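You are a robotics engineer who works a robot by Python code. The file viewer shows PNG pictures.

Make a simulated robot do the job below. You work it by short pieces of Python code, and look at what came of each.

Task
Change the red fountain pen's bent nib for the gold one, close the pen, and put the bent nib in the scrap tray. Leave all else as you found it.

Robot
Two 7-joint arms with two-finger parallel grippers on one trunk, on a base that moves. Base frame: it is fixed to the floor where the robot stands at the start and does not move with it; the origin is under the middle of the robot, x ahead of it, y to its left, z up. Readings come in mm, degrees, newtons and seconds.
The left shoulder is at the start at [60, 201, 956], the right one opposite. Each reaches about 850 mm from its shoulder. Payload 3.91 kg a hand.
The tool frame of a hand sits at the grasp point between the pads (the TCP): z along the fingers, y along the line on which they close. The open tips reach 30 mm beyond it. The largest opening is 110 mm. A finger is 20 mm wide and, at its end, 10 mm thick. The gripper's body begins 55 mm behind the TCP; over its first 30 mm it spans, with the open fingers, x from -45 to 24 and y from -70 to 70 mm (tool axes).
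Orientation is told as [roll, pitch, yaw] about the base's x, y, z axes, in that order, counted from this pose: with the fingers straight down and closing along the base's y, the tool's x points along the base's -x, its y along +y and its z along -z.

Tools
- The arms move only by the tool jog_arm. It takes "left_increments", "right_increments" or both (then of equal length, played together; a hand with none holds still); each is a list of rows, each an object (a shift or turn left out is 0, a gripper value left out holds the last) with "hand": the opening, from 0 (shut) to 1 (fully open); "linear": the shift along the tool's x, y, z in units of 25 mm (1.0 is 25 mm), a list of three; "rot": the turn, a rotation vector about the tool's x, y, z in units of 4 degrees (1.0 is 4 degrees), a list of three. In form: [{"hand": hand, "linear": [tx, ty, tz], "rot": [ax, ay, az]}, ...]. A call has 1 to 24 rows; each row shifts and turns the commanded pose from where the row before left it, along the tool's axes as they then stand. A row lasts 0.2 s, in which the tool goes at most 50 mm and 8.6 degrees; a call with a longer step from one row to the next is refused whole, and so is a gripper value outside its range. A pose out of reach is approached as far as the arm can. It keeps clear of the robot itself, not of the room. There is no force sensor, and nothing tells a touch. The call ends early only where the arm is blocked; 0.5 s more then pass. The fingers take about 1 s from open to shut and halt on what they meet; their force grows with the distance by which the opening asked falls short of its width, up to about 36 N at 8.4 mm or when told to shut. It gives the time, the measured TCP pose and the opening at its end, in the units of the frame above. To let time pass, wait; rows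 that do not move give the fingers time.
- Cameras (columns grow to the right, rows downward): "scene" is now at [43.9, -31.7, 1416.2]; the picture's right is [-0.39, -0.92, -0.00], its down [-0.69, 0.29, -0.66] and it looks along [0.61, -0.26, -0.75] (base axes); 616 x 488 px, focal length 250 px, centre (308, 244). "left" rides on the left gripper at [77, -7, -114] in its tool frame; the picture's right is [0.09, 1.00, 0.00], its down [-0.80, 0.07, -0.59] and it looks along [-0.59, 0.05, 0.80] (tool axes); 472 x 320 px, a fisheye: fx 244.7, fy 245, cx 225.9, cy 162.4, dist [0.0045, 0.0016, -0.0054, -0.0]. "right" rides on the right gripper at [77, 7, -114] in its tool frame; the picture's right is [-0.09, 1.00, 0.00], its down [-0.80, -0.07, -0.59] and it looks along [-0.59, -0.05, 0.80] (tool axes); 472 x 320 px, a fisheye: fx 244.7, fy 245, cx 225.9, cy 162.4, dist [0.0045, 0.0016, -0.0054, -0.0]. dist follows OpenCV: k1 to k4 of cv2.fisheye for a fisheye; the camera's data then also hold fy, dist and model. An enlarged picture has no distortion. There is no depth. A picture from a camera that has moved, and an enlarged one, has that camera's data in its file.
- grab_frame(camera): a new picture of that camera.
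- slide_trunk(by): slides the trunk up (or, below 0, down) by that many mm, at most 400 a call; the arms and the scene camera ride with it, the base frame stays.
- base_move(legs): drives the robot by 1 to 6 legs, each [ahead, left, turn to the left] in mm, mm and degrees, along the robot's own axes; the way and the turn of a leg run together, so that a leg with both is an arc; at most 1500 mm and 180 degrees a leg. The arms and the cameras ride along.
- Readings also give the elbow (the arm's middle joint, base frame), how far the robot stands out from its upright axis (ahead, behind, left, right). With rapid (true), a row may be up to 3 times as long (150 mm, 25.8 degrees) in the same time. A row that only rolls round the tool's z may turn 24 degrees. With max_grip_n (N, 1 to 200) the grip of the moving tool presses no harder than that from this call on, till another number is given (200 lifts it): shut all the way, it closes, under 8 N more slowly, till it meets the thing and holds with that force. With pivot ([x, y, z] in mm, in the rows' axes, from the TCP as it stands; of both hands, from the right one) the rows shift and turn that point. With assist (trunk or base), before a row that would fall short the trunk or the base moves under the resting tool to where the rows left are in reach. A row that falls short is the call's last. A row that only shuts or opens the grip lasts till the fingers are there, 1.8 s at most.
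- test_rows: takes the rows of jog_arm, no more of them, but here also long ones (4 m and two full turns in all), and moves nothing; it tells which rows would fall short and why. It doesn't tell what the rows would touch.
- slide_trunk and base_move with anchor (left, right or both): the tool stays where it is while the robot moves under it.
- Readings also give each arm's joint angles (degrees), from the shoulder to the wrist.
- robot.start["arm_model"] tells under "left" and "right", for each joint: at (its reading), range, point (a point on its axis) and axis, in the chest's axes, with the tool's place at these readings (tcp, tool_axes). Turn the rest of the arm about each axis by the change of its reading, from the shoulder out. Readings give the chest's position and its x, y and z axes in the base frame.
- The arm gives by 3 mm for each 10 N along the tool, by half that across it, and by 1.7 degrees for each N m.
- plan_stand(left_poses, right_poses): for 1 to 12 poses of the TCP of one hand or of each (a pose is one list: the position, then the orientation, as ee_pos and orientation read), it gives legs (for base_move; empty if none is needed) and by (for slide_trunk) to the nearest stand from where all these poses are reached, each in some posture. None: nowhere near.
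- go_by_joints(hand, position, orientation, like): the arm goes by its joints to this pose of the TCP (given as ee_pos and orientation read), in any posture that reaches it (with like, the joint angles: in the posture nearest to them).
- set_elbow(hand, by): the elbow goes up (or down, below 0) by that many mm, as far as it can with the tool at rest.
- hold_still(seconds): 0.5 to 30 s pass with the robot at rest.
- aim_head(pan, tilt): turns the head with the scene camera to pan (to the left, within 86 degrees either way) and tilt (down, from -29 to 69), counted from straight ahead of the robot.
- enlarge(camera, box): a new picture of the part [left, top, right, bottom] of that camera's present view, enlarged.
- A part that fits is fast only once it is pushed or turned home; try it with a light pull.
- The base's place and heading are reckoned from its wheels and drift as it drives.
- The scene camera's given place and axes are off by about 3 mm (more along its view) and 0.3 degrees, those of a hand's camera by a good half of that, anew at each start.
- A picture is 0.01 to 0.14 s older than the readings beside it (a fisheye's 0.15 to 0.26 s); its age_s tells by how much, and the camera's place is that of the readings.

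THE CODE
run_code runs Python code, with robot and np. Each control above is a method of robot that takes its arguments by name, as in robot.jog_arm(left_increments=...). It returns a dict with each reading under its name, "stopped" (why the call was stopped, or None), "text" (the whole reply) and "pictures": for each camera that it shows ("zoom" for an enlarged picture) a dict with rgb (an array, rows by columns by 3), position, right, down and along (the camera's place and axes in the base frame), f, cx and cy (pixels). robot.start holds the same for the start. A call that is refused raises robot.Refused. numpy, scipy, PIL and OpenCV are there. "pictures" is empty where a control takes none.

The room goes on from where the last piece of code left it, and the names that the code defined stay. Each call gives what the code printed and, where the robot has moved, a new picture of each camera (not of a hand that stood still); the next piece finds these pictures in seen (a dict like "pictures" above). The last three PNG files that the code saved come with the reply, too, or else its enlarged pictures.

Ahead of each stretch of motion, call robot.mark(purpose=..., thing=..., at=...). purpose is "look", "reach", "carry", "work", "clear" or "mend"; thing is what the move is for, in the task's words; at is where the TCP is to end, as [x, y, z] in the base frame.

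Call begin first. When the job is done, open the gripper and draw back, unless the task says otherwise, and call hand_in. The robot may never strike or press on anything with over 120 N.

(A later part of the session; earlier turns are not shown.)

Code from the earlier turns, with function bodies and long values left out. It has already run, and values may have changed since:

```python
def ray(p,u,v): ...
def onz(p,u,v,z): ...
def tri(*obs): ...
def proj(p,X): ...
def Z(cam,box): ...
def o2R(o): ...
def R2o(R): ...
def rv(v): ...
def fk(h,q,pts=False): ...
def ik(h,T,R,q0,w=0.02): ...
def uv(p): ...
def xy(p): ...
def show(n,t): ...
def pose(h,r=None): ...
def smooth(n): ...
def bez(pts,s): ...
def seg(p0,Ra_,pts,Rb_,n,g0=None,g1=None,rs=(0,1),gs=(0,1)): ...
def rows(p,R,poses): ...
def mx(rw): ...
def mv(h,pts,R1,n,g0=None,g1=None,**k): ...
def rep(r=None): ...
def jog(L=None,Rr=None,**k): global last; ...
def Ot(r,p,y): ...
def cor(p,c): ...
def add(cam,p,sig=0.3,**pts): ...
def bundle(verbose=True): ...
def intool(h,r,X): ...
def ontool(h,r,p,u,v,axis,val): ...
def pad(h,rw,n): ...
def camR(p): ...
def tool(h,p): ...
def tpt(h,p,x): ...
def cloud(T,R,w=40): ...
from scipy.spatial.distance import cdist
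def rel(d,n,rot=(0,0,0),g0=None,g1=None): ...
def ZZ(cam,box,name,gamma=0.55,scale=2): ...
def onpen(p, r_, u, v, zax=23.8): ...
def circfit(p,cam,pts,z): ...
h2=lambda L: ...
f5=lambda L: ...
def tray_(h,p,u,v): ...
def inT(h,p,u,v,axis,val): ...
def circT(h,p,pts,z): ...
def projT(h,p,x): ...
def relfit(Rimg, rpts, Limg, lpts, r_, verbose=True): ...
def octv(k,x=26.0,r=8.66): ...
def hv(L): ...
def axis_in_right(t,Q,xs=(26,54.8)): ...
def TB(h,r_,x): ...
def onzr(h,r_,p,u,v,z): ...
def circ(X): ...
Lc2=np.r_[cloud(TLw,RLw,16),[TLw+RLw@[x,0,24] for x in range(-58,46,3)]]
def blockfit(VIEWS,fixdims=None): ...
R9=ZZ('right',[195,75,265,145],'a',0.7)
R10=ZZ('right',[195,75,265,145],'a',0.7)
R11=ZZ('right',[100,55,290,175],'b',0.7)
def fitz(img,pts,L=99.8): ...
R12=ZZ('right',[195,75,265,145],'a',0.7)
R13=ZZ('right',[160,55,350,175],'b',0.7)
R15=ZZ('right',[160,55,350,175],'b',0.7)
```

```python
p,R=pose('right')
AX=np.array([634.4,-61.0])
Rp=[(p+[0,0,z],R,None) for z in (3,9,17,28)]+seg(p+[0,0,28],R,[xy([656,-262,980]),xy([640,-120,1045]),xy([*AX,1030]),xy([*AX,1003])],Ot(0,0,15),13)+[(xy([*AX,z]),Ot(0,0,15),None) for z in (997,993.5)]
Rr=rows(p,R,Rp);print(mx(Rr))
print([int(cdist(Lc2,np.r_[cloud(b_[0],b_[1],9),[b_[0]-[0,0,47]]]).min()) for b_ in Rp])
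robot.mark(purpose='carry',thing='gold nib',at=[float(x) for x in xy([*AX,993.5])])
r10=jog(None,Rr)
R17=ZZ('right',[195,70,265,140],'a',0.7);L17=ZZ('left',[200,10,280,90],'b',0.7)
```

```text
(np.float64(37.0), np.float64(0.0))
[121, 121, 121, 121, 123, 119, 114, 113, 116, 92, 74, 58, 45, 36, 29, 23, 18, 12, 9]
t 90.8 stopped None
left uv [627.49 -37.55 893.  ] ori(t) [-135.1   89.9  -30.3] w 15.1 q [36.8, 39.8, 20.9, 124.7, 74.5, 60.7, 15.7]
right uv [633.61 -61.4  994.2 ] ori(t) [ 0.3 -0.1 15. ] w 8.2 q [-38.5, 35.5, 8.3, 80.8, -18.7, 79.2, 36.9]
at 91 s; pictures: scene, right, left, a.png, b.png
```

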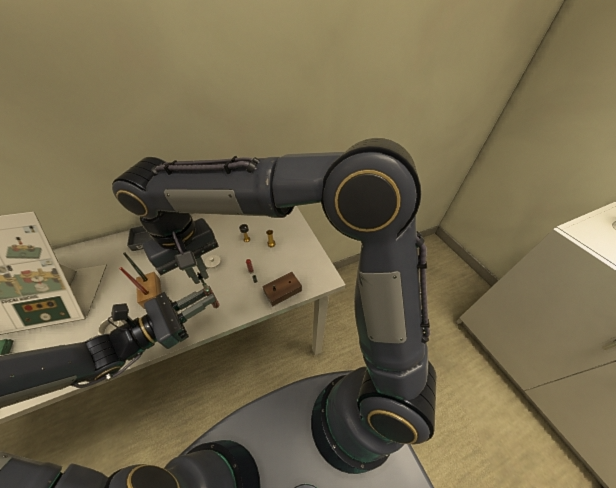

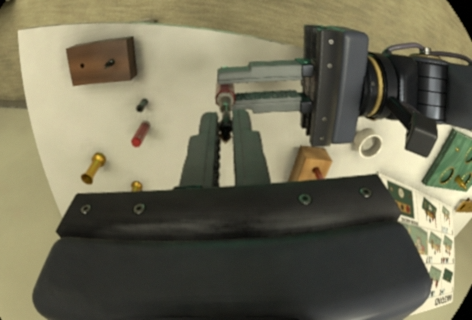

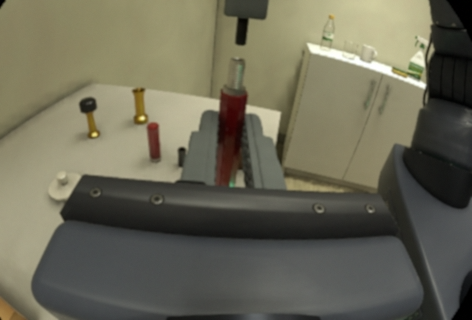

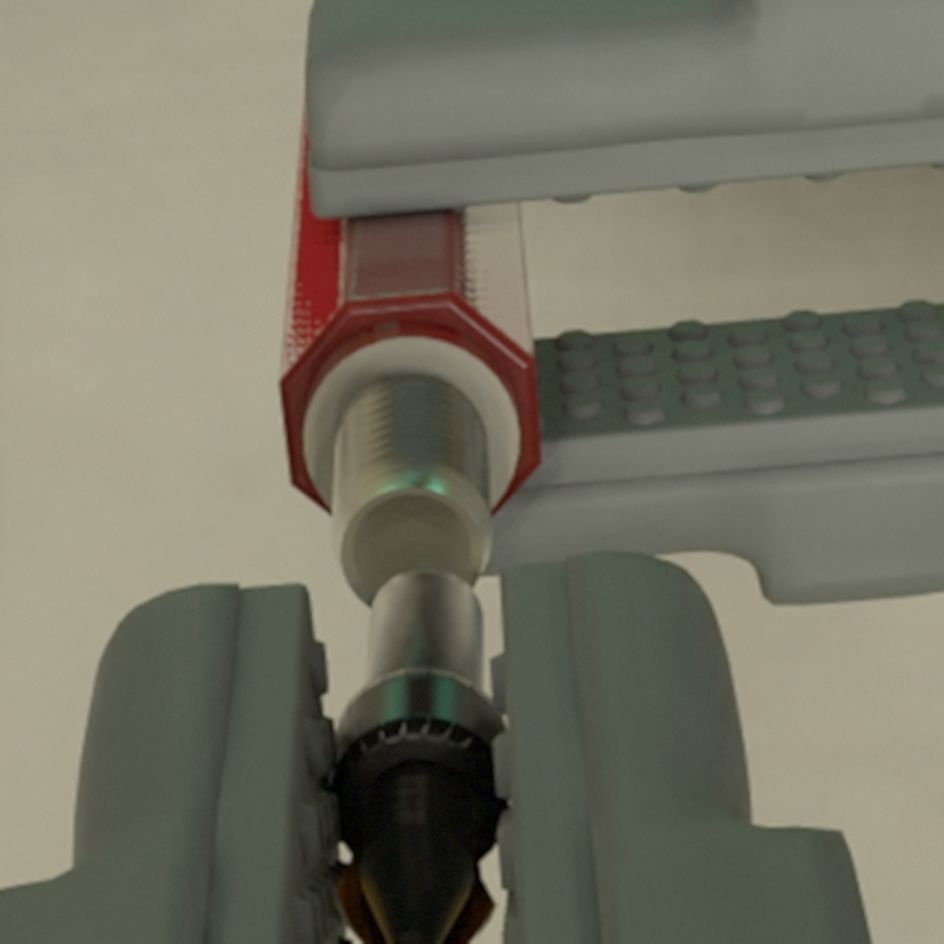

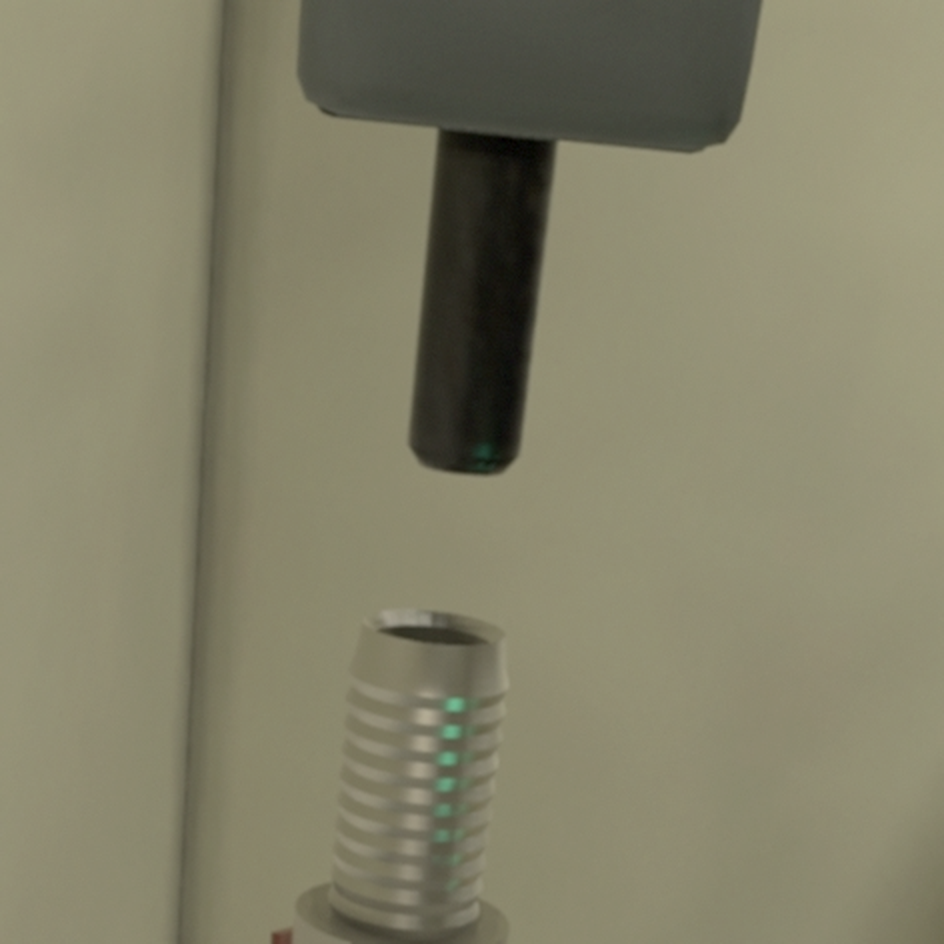

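```python
for n,(u,v) in dict(stTL=(439,130),stTR=(557,141),stBL=(409,445),stBR=(520,453),endL=(423,464),endR=(506,470),mouthL=(364,620),mouthR=(504,634)).items(): print(n,onpen(L17,0,u/2,v/2))
t,Q=relfit(R17,hv([(octv(2),291,483),(octv(1),280,383),(octv(0),345,300),(octv(7),458,292),(octv(6),536,361),(octv(5),541,463)]),L17,hv([([0,12,30],513,134)]),r10)
print(t,axis_in_right(t,Q,(26,45.8,52)),Q.T@[100,0,0])
print('stem end',[inT('right',R17,u/2,v/2,2,45.5) for u,v in [(370,612),(483,607),(426,571)]])
print('collar top',circT('right',R17,h2([(337,772),(358,738),(420,718),(478,738),(497,790),(480,855),(355,855)]),24))
print('mouth',circT('right',R17,h2([(340,556),(358,514),(411,494),(465,513),(484,553),(475,583),(358,594)]),t[0]-45.8))
A_=onpen(L17,0,465/2,467/2);print('stem end in right',Q.T@(A_-t))
```

```text
stTL [69.5  -2.75 23.8 ]
stTR [69.57  3.34 23.8 ]
stBL [55.04 -2.65 23.8 ]
stBR [55.19  3.49 23.8 ]
endL [54.18 -1.78 23.8 ]
endR [54.29  2.84 23.8 ]
mouthL [45.89 -4.21 23.8 ]
mouthR [45.85  3.9  23.8 ]
corr [-1.2   0.05 -0.83  0.02 -0.08 -0.1 ] maxres 1.3842734012871432
[99.97  0.1  23.91] [array([-0.29, -0.47, 73.97]), array([-0.26, -0.31, 54.17]), array([-0.26, -0.27, 47.97])] [   0.13    0.79 -100.  ]
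stem end [array([ 0.37, -2.74, 45.5 ]), array([ 0.13,  3.56, 45.5 ]), array([ 2.55,  0.58, 45.5 ])]
collar top (array([ 0.18, -0.17]), np.float64(8.84), 0.18)
mouth (array([-0.49, -0.46]), np.float64(8.13), 0.11)
stem end in right [ 0.4  -0.25 45.74]
at 91 s; pictures: none, as the robot has not moved
```

```python
robot.mark(purpose='work',thing='gold nib',at=[float(x) for x in xy([*AX,968.5])])
r11=jog(None,rel([-0.65,-0.8,6.3],3,rot=(1.5,0,0))+[{}],pivot=[0.35,0.4,45.7])
R18=ZZ('right',[195,70,265,140],'a',0.7);L18=ZZ('left',[200,10,280,90],'b',0.7)
```

```text
t 91.9 stopped None
left uv [627.49 -37.55 893.  ] ori(t) [-135.6   89.9  -30.6] w 15.1 q [36.8, 39.8, 20.9, 124.7, 74.5, 60.7, 15.7]
right uv [634.33 -59.86 987.5 ] ori(t) [-1.3 -0.3 15. ] w 8.2 q [-39.3, 36.5, 7.8, 81.0, -20.0, 78.9, 37.8]
at 92 s; pictures: scene, right, a.png, b.png
```

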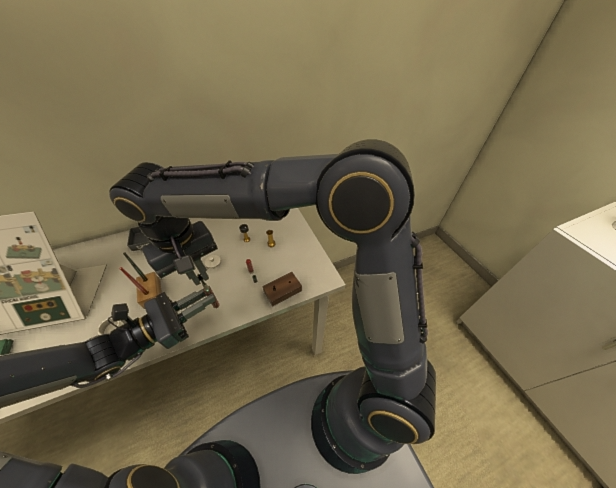

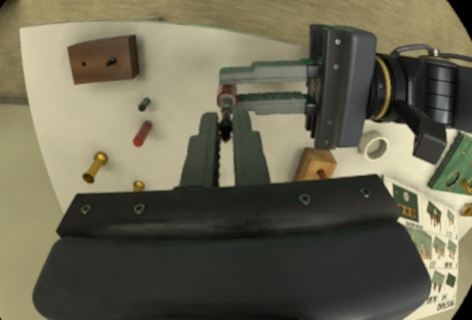

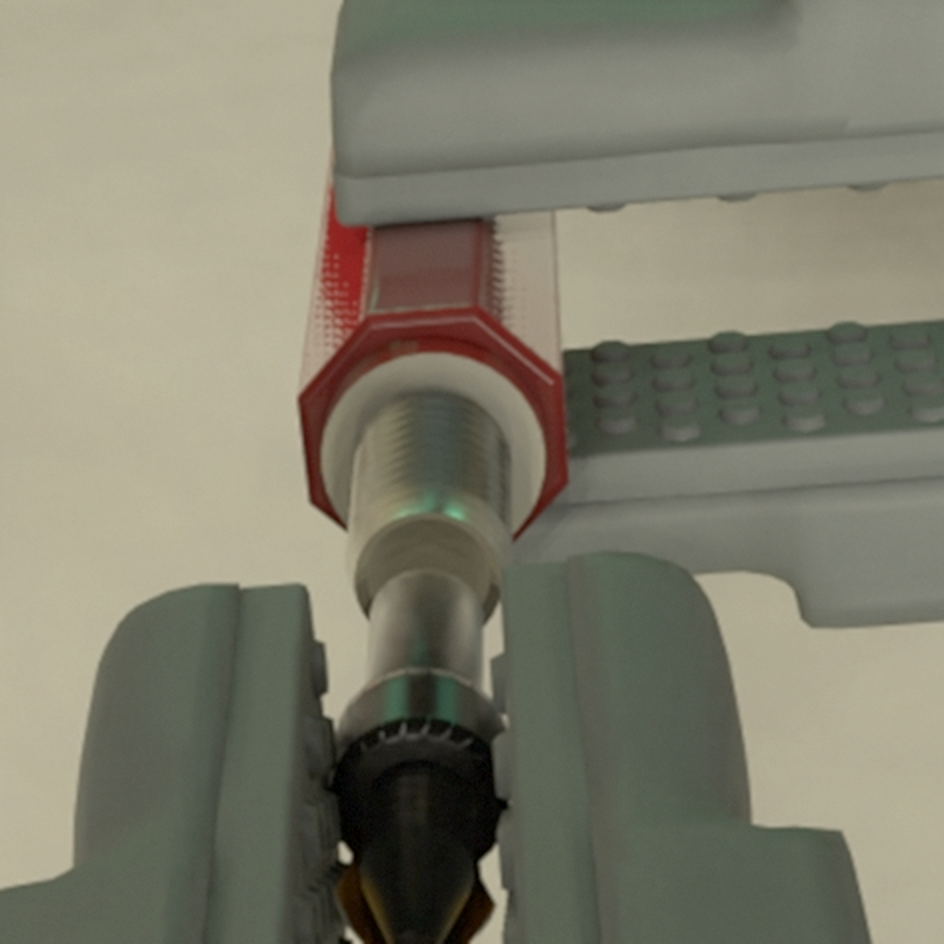

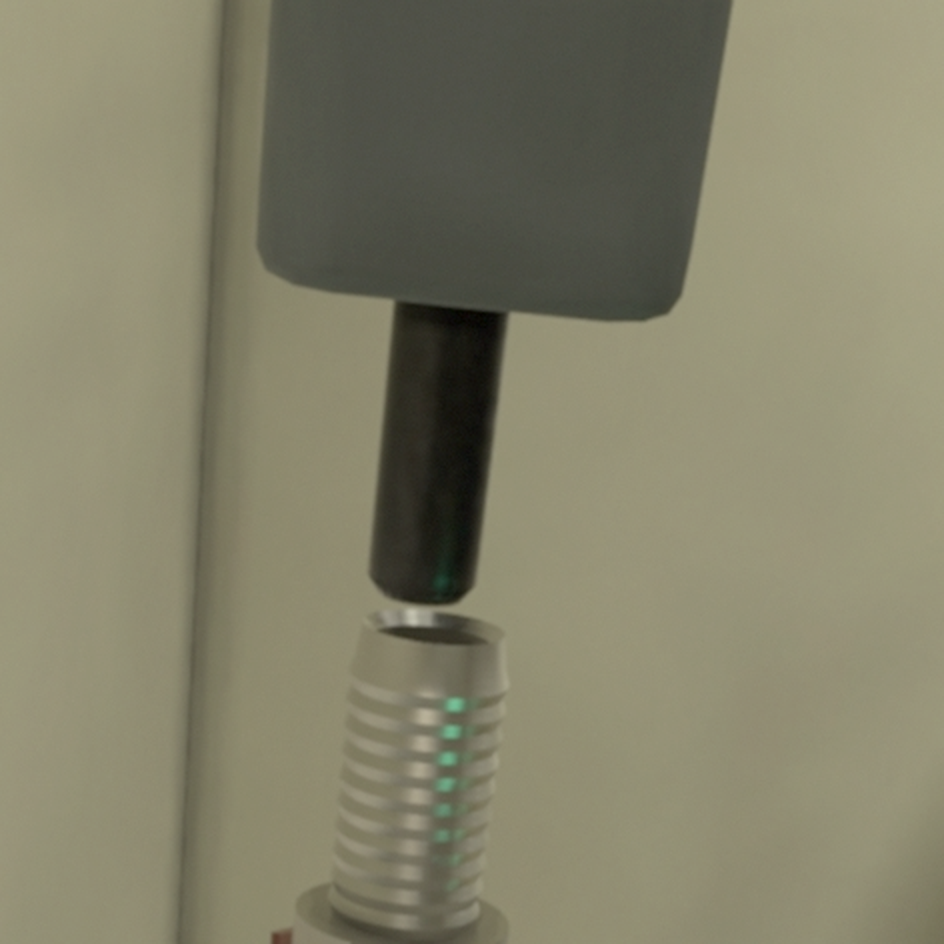

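```python
r12=jog(None,rel([0.7,0.1,0.6],1)+rel([0,0,6.4],4))
R19=ZZ('right',[195,70,265,140],'a',0.7);L19=ZZ('left',[200,10,280,90],'b',0.7)
```

```text
t 93.0 stopped None
left uv [627.77 -37.45 892.7 ] ori(t) [-143.9   89.9  -38.8] w 15.1 q [36.8, 39.8, 20.9, 124.6, 74.5, 60.7, 15.8]
right uv [634.44 -60.46 981.2 ] ori(t) [-1.3 -0.2 15. ] w 8.2 q [-39.2, 36.6, 7.7, 81.8, -20.1, 77.9, 37.9]
at 93 s; pictures: scene, right, left, a.png, b.png
```

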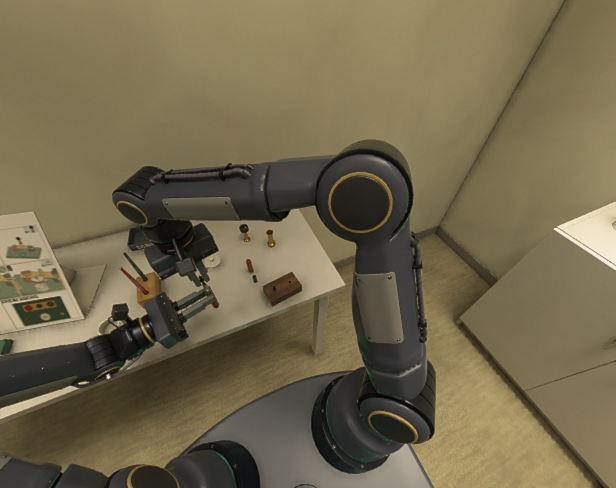

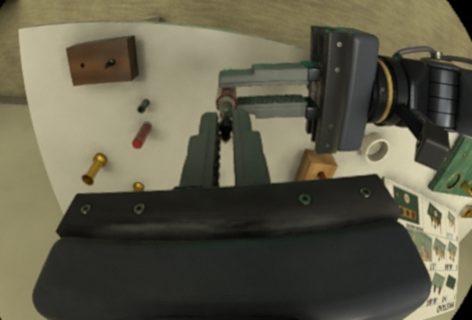

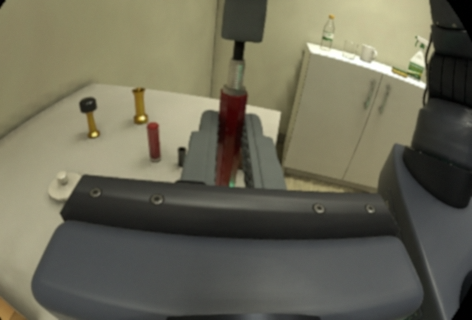

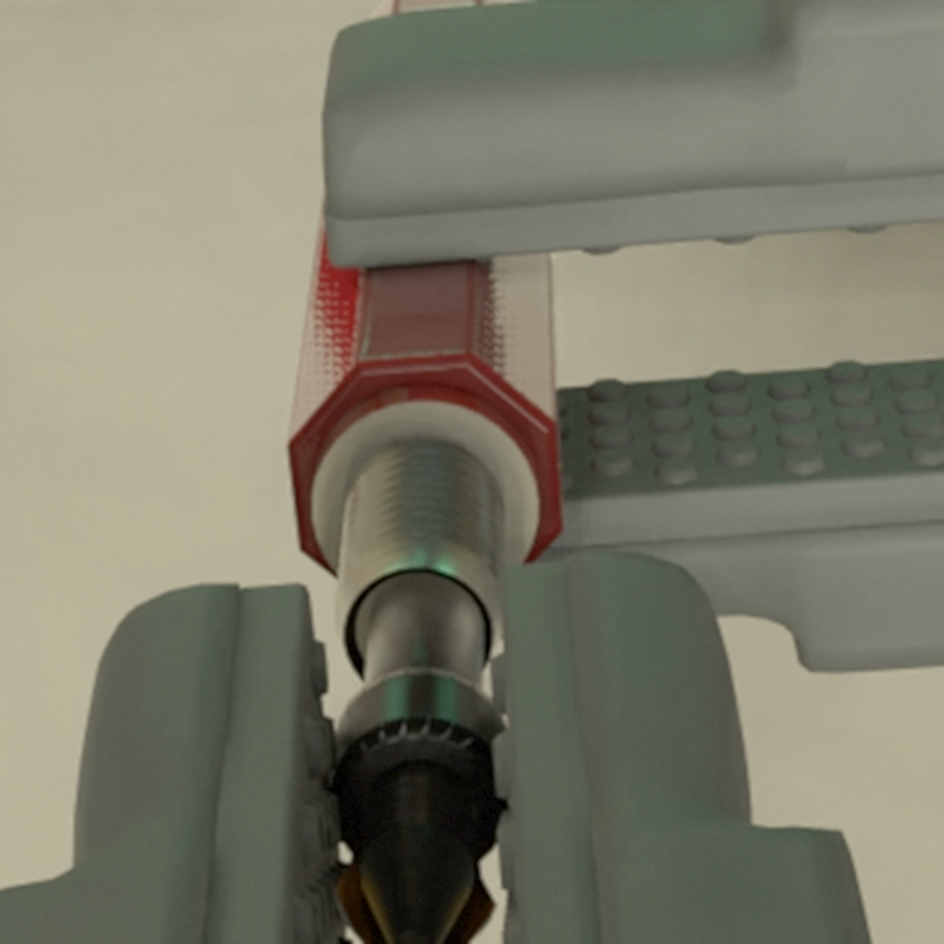

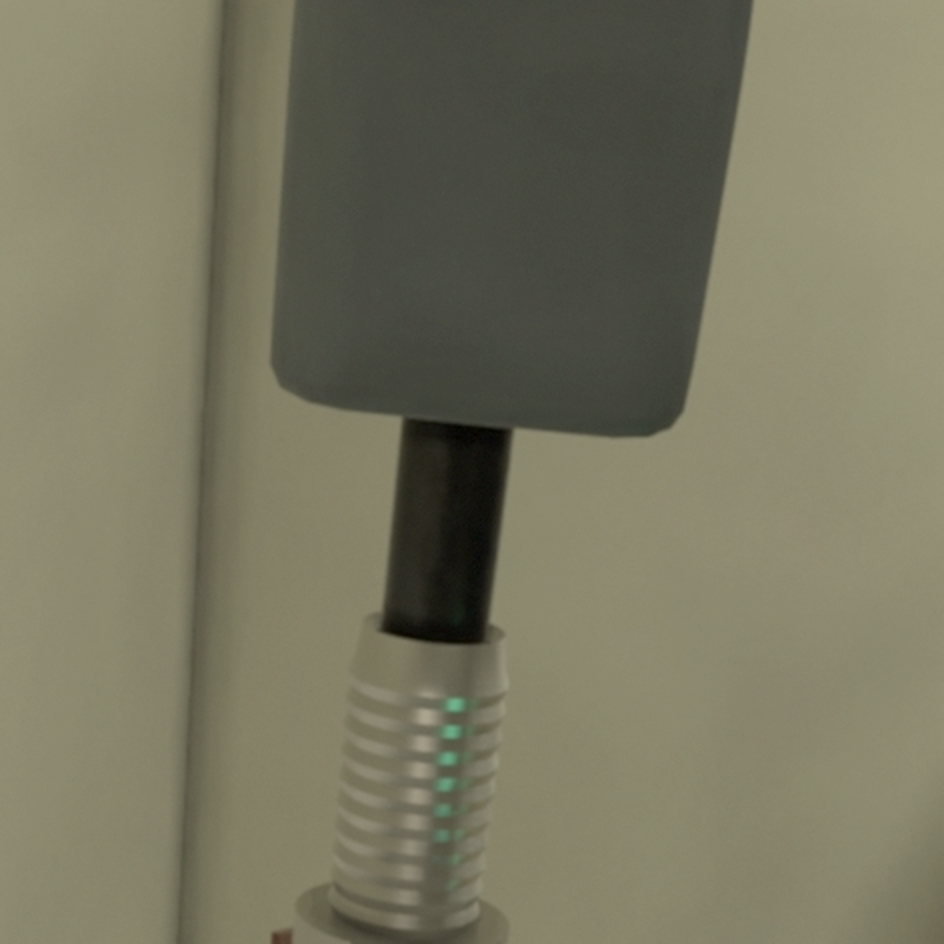

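```python
r13=jog(None,rel([0,0.25,14],6)+[{}])
R20=ZZ('right',[195,70,265,140],'a',0.7);L20=ZZ('left',[200,20,280,100],'b',0.7)
```

```text
t 94.8 stopped None
left uv [627.28 -36.99 891.7 ] ori(t) [-16.7  89.8  88.5] w 15.1 q [36.8, 39.8, 20.8, 124.6, 74.4, 60.5, 15.8]
right uv [634.05 -60.28 966.4 ] ori(t) [-1.2 -0.3 15. ] w 8.2 q [-38.9, 37.0, 7.5, 83.6, -20.3, 75.5, 38.3]
at 95 s; pictures: scene, right, left, a.png, b.png
```

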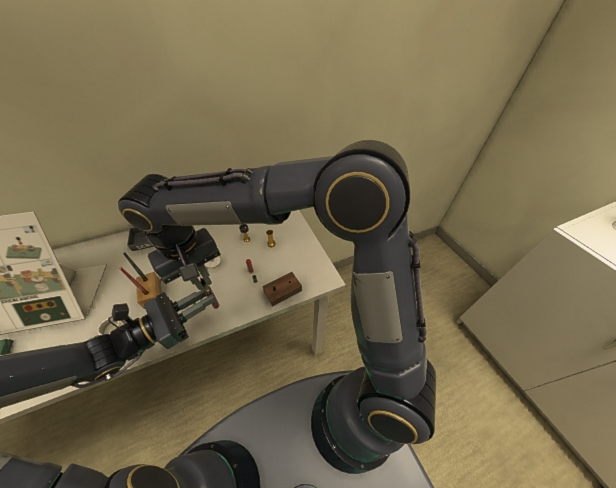

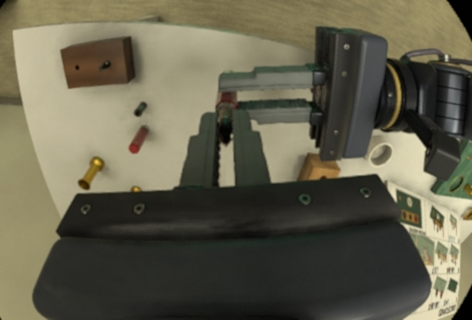

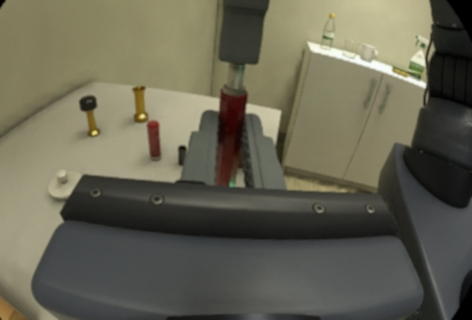

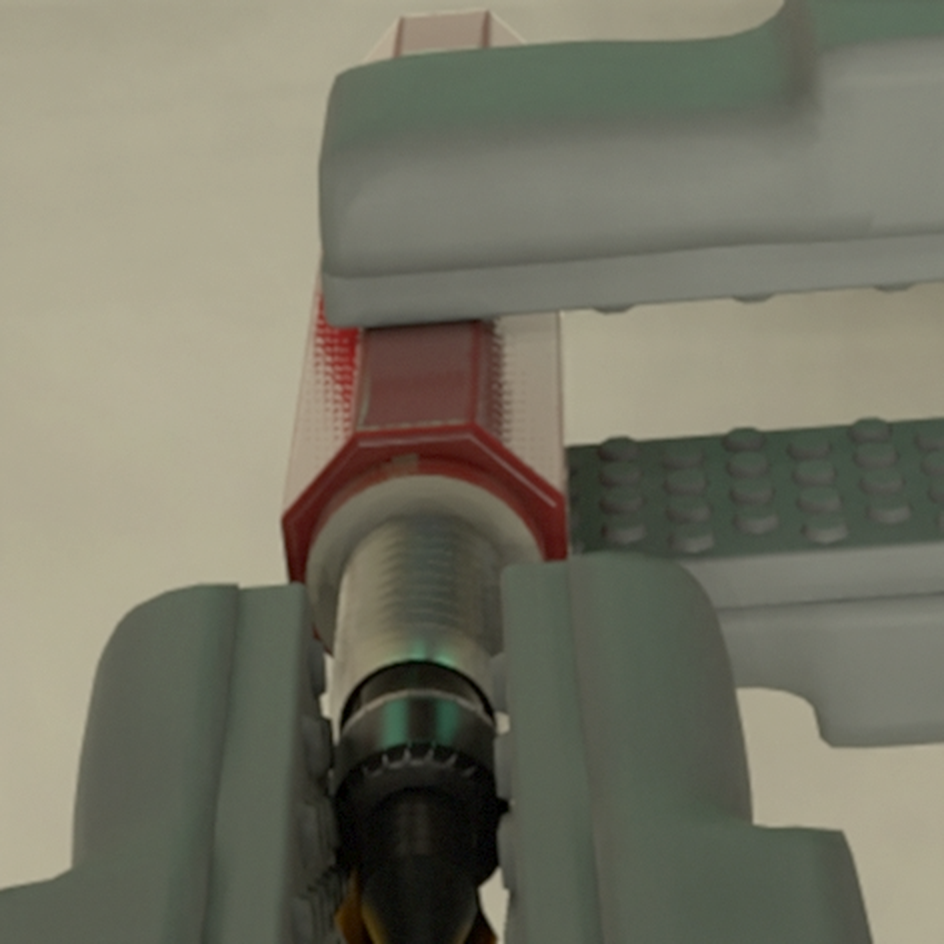

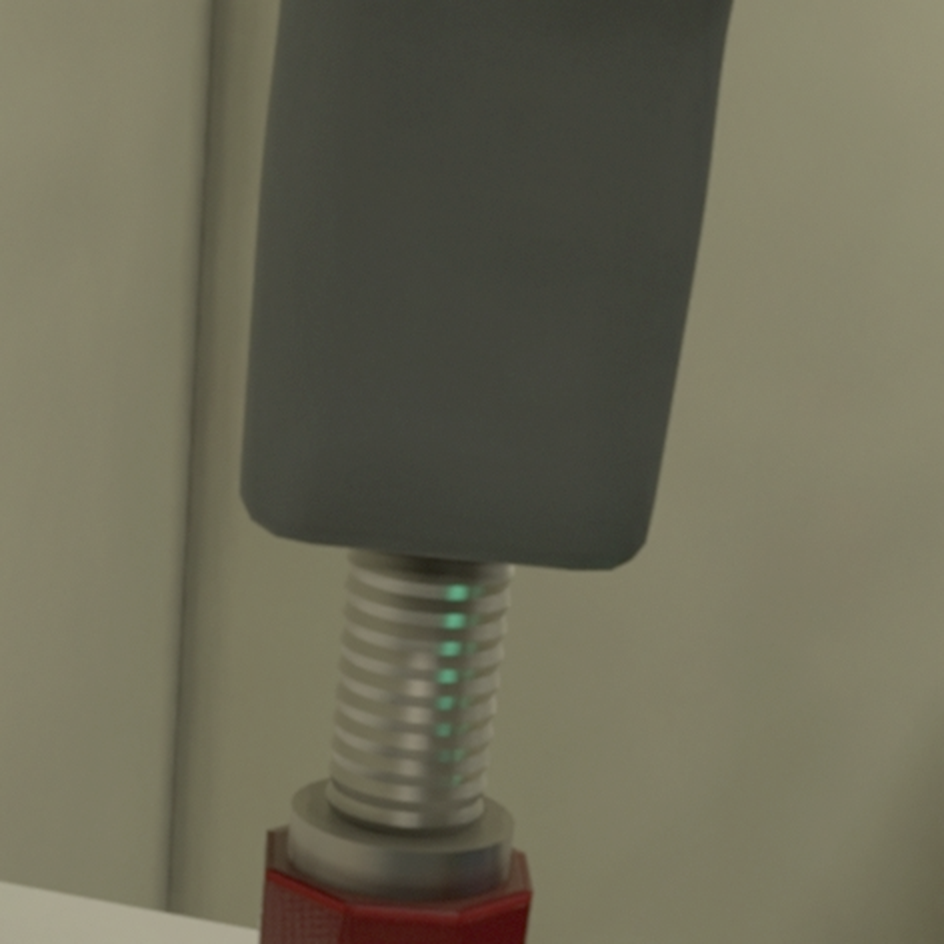

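```python
robot.mark(purpose='mend',thing='gold nib',at=[float(x) for x in pose('right')[0]+[0,0,6]])
r14=jog(None,[{'hand':14/110}]+rel([0.6,0,-6.0],2,rot=(-1.4,0,0))+[{}],pivot=[0,0,27])
R21=ZZ('right',[195,70,265,140],'a',0.7);L21=ZZ('left',[200,20,280,100],'b',0.7)
```

```text
t 96.3 stopped None
left uv [628.73 -36.89 893.9 ] ori(t) [-138.4   89.9  -33.4] w 15.1 q [36.8, 39.8, 20.9, 124.7, 74.5, 60.8, 15.7]
right uv [634.35 -60.81 971.6 ] ori(t) [-0.1 -0.1 14.9] w 14.2 q [-38.3, 36.7, 7.8, 83.2, -19.4, 75.8, 37.6]
at 96 s; pictures: scene, right, left, a.png, b.png
```

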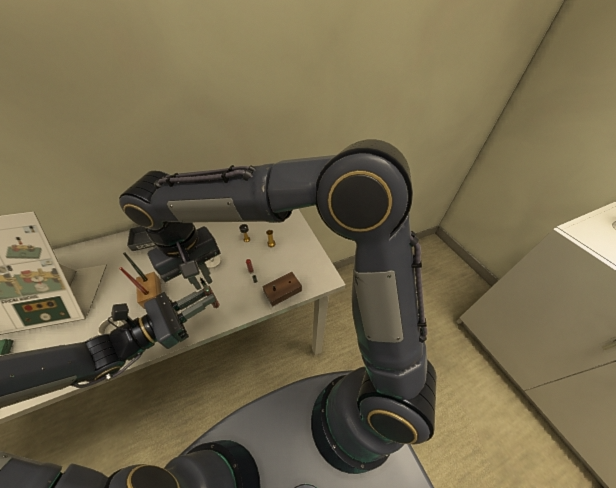

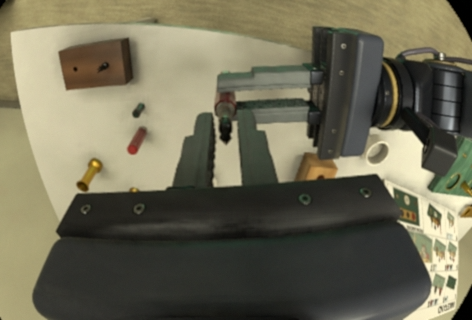

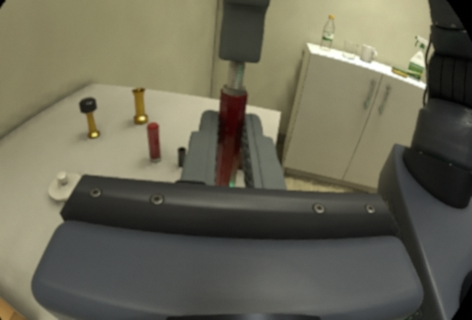

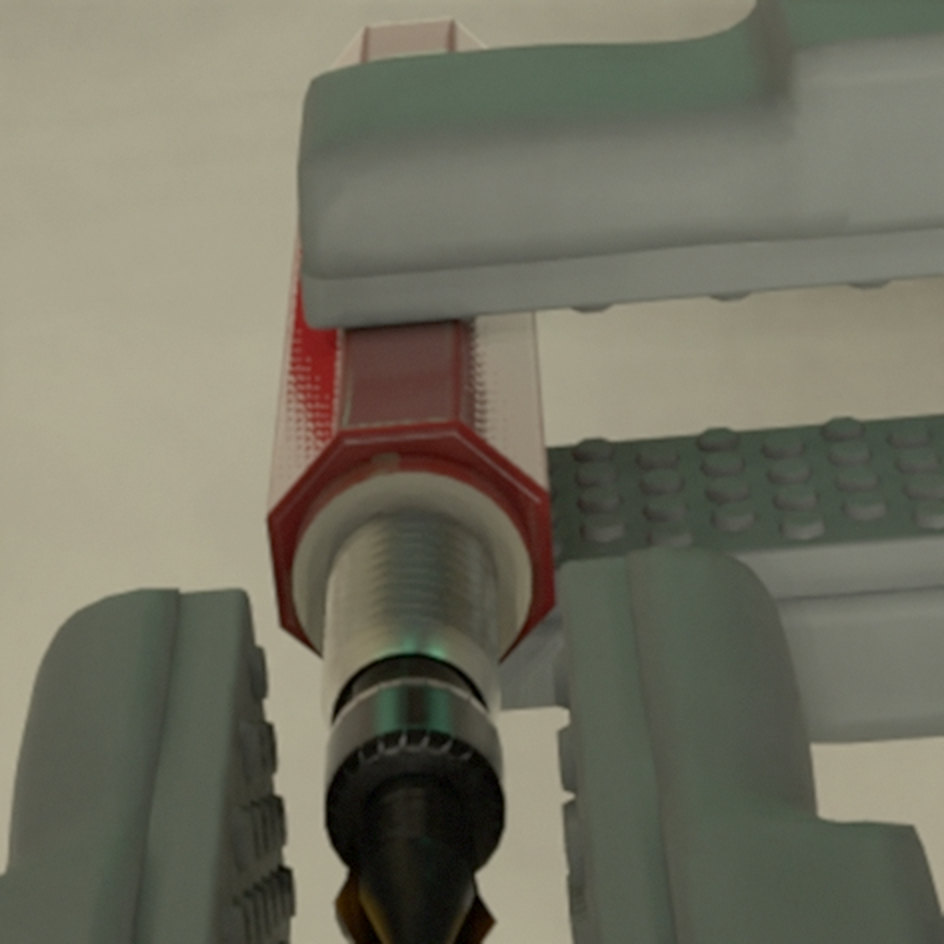

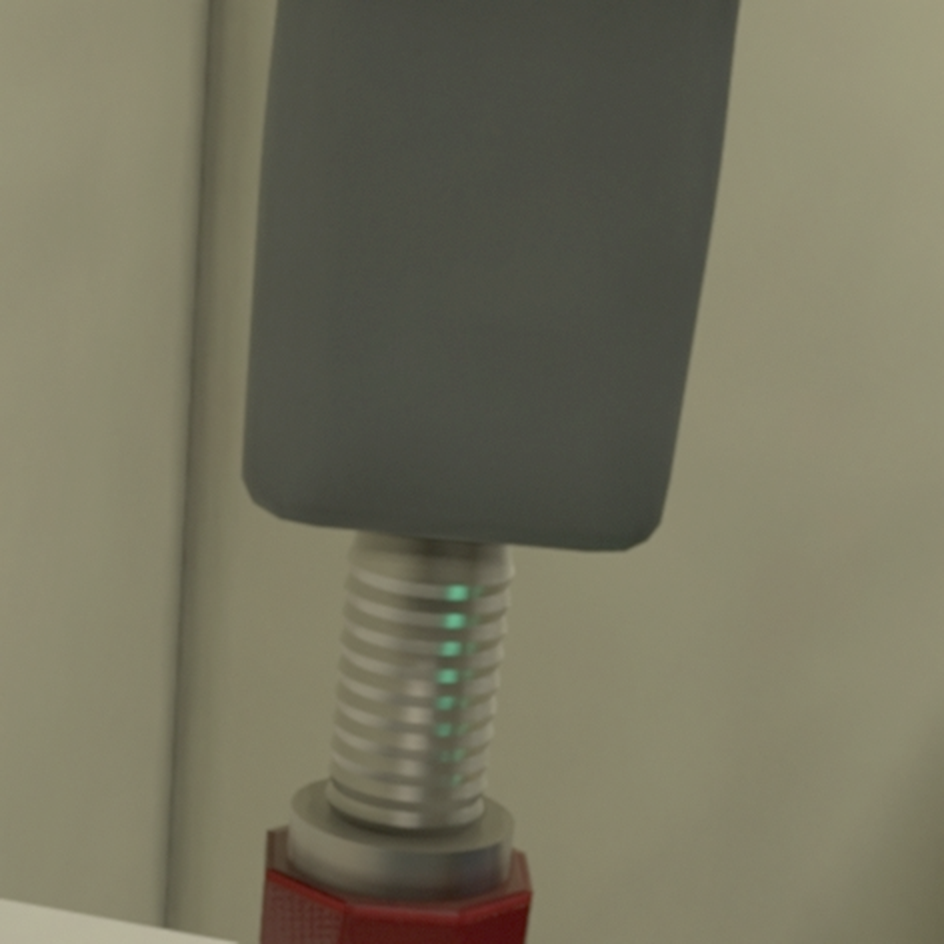

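```python
t,Q=relfit(R21,hv([(octv(2),280,626),(octv(1),268,519),(octv(0),339,428),(octv(7),460,420),(octv(6),547,494),(octv(5),555,603)]),L21,hv([([0,14.6,30],455,538)]),r14)
print(t,axis_in_right(t,Q,(26,45.8,52)),Q.T@[100,0,0])
for z in (21,22,23,24): print(z,'collar top',circT('right',R21,h2([(326,805),(345,760),(412,729),(478,755),(505,805),(485,865),(345,866)]),z))
for z in (28,29,30): print(z,'collar bot',circT('right',R21,h2([(329,745),(345,708),(412,680),(475,703),(498,742)]),z))
```

```text
corr [ 0.28 -1.02 -1.21  0.02 -0.06  0.07] maxres 1.4768144686335443
[77.95 -0.35 23.45] [array([ 0.35, -0.38, 51.95]), array([ 0.31, -0.37, 32.15]), array([ 0.3 , -0.36, 25.95])] [  -0.18    0.07 -100.  ]
21 collar top (array([ 1.02, -0.17]), np.float64(9.02), 0.08)
22 collar top (array([ 0.47, -0.22]), np.float64(9.08), 0.08)
23 collar top (array([-0.09, -0.27]), np.float64(9.15), 0.08)
24 collar top (array([-0.64, -0.32]), np.float64(9.22), 0.08)
28 collar bot (array([ 0.39, -0.31]), np.float64(8.79), 0.03)
29 collar bot (array([-0.14, -0.35]), np.float64(8.86), 0.03)
30 collar bot (array([-0.67, -0.4 ]), np.float64(8.92), 0.03)
at 96 s; pictures: none, as the robot has not moved
```

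```python
robot.mark(purpose='work',thing='gold nib',at=[float(x) for x in pose('right')[0]+[0,0,-1]])
r15=jog(None,rel([0.2,-0.3,-3.2],2)+[{},{'hand':2.9/110},{},{}],max_grip_n=23)
R22=ZZ('right',[195,90,265,160],'a',0.7);L22=ZZ('left',[200,20,280,100],'b',0.7)
```

```text
t 98.2 stopped None
left uv [628.57 -36.73 894.  ] ori(t) [-145.6   89.8  -40.7] w 15.1 q [36.9, 39.8, 20.9, 124.7, 74.5, 60.8, 15.7]
right uv [633.21 -60.58 975.9 ] ori(t) [ 0.2 -0.1 14.9] w 7.9 q [-38.3, 36.2, 7.9, 83.3, -19.3, 75.9, 37.5]
at 98 s; pictures: scene, right, left, a.png, b.png
```

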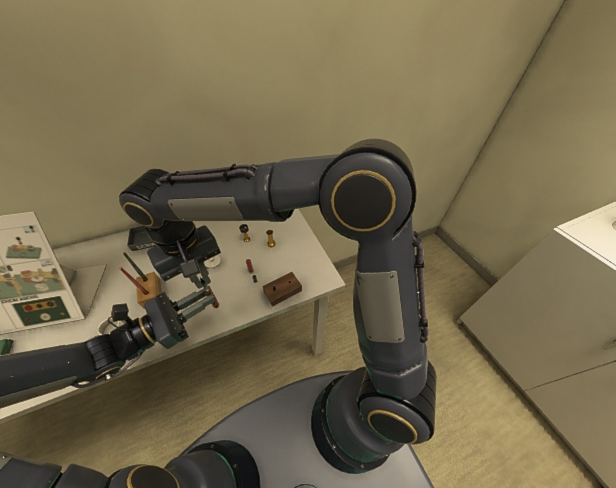

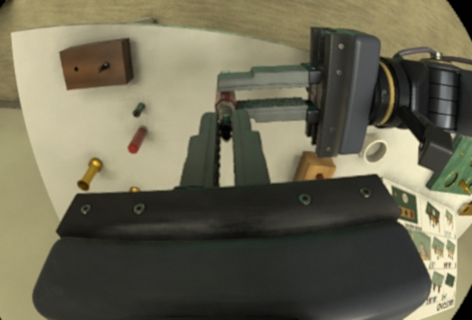

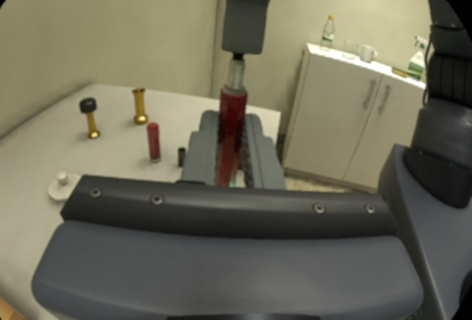

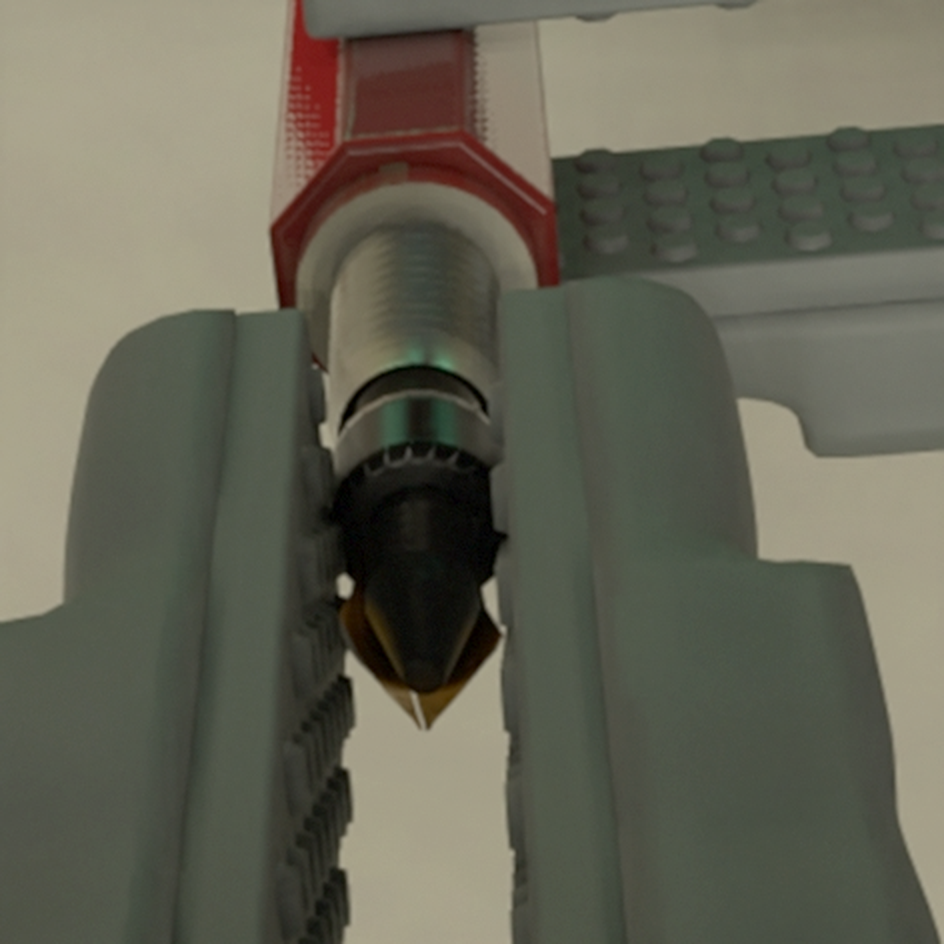

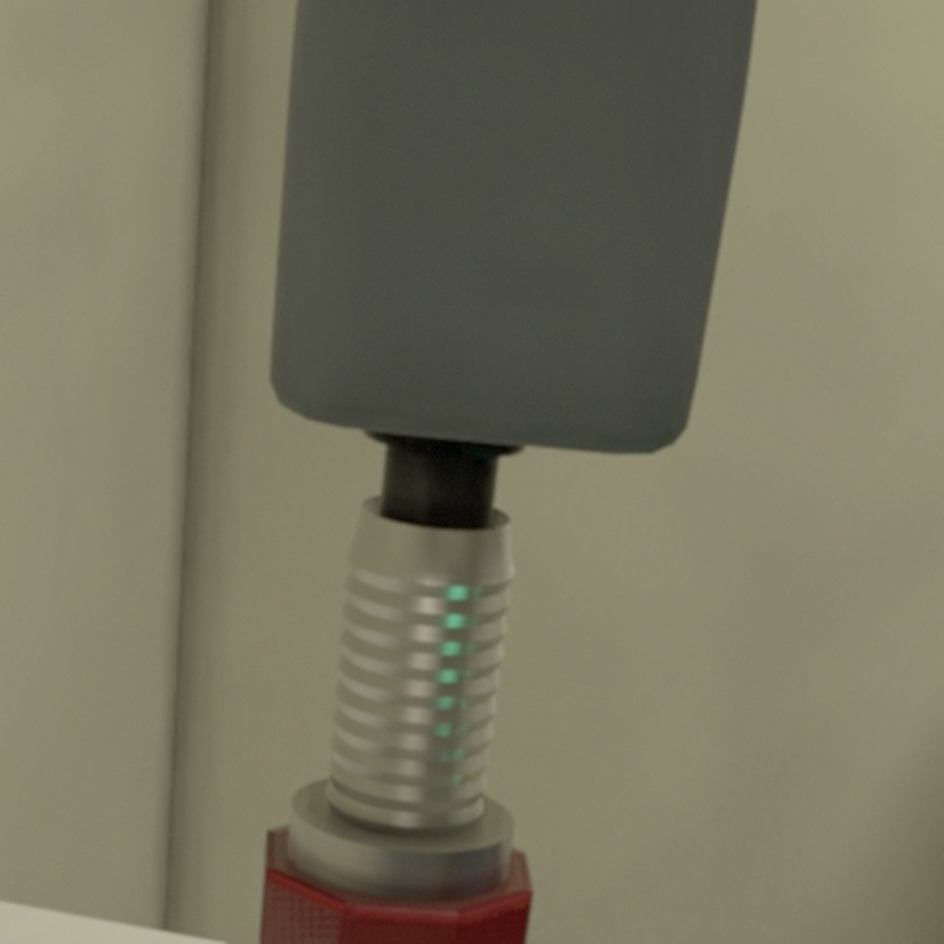

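```python
r16=jog(None,rel([0,0,10.5],4)+[{}])
R23=ZZ('right',[195,90,265,160],'a',0.7);L23=ZZ('left',[200,20,280,100],'b',0.7)
```

```text
t 99.3 stopped None
left uv [627.43 -36.83 892.6 ] ori(t) [  4.1  89.7 109.3] w 15.1 q [36.8, 39.8, 20.7, 124.6, 74.4, 60.5, 15.8]
right uv [634.02 -60.18 969.2 ] ori(t) [ 0.2 -0.2 15. ] w 7.9 q [-38.1, 36.4, 7.8, 84.0, -19.4, 74.8, 37.5]
at 99 s; pictures: scene, right, left, a.png, b.png
```

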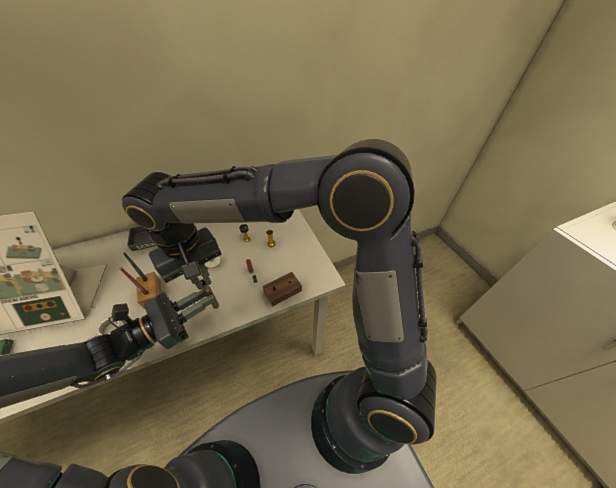

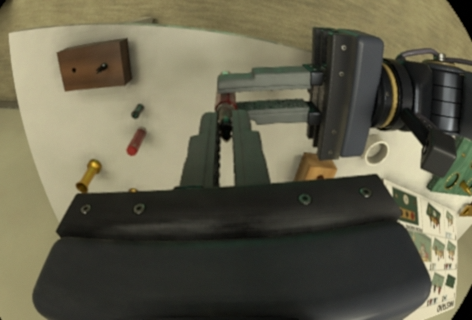

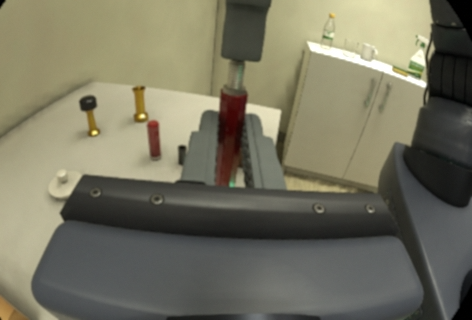

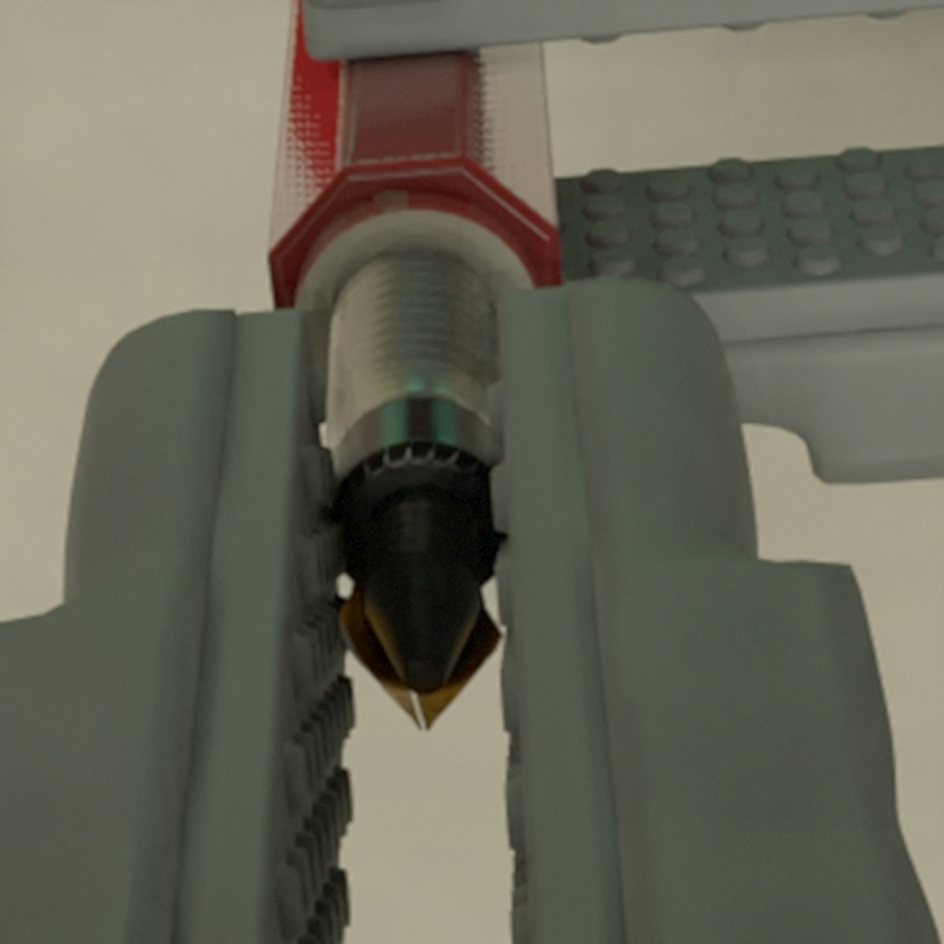

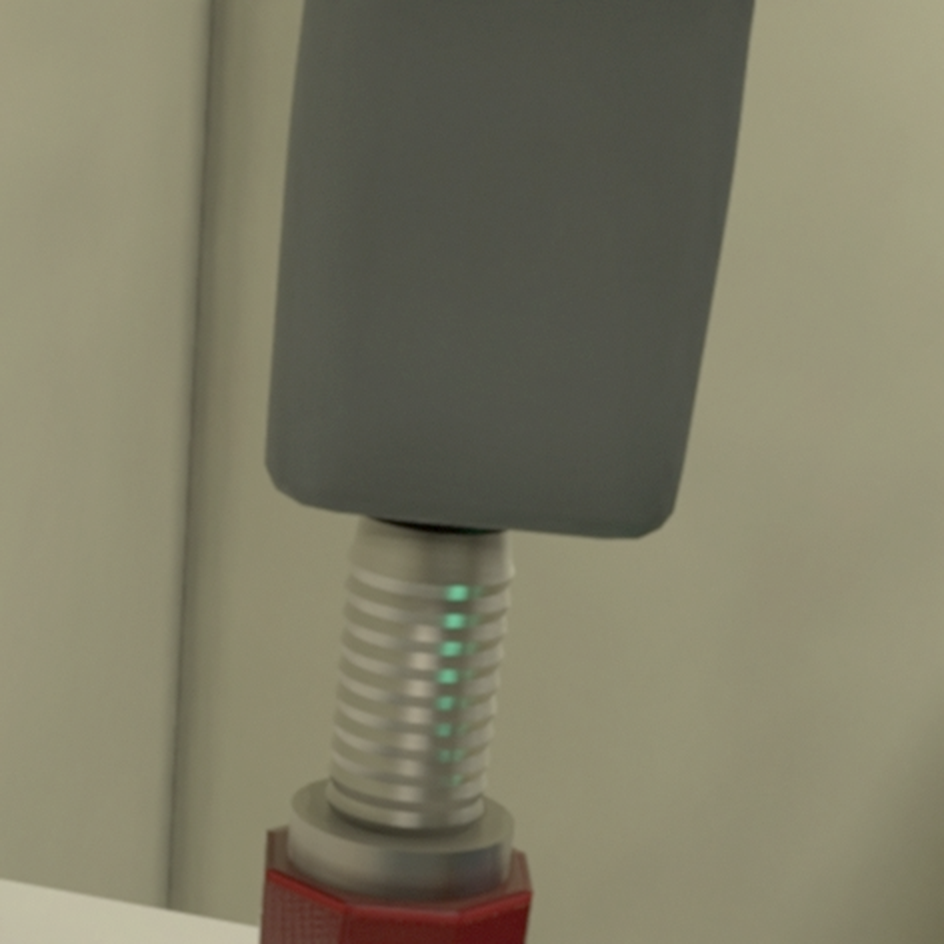

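```python
robot.mark(purpose='clear',thing='gold nib',at=[float(x) for x in pose('right')[0]+[0,0,35]])
r17=jog(None,rel([0,0,-4.5],1)+[{'hand':26/110}]+rel([0,0,-34],3))
L24=ZZ('left',[200,12,280,92],'b',0.7)
```

```text
t 101.1 stopped None
left uv [628.07 -36.81 893.6 ] ori(t) [-138.1   89.9  -33.1] w 15.1 q [36.8, 39.8, 20.9, 124.6, 74.5, 60.7, 15.7]
right uv [ 632.43  -61.08 1003.7 ] ori(t) [ 0.3 -0.2 15. ] w 25.6 q [-39.1, 35.0, 8.2, 79.7, -18.6, 80.6, 36.9]
at 101 s; pictures: scene, right, left, b.png
```

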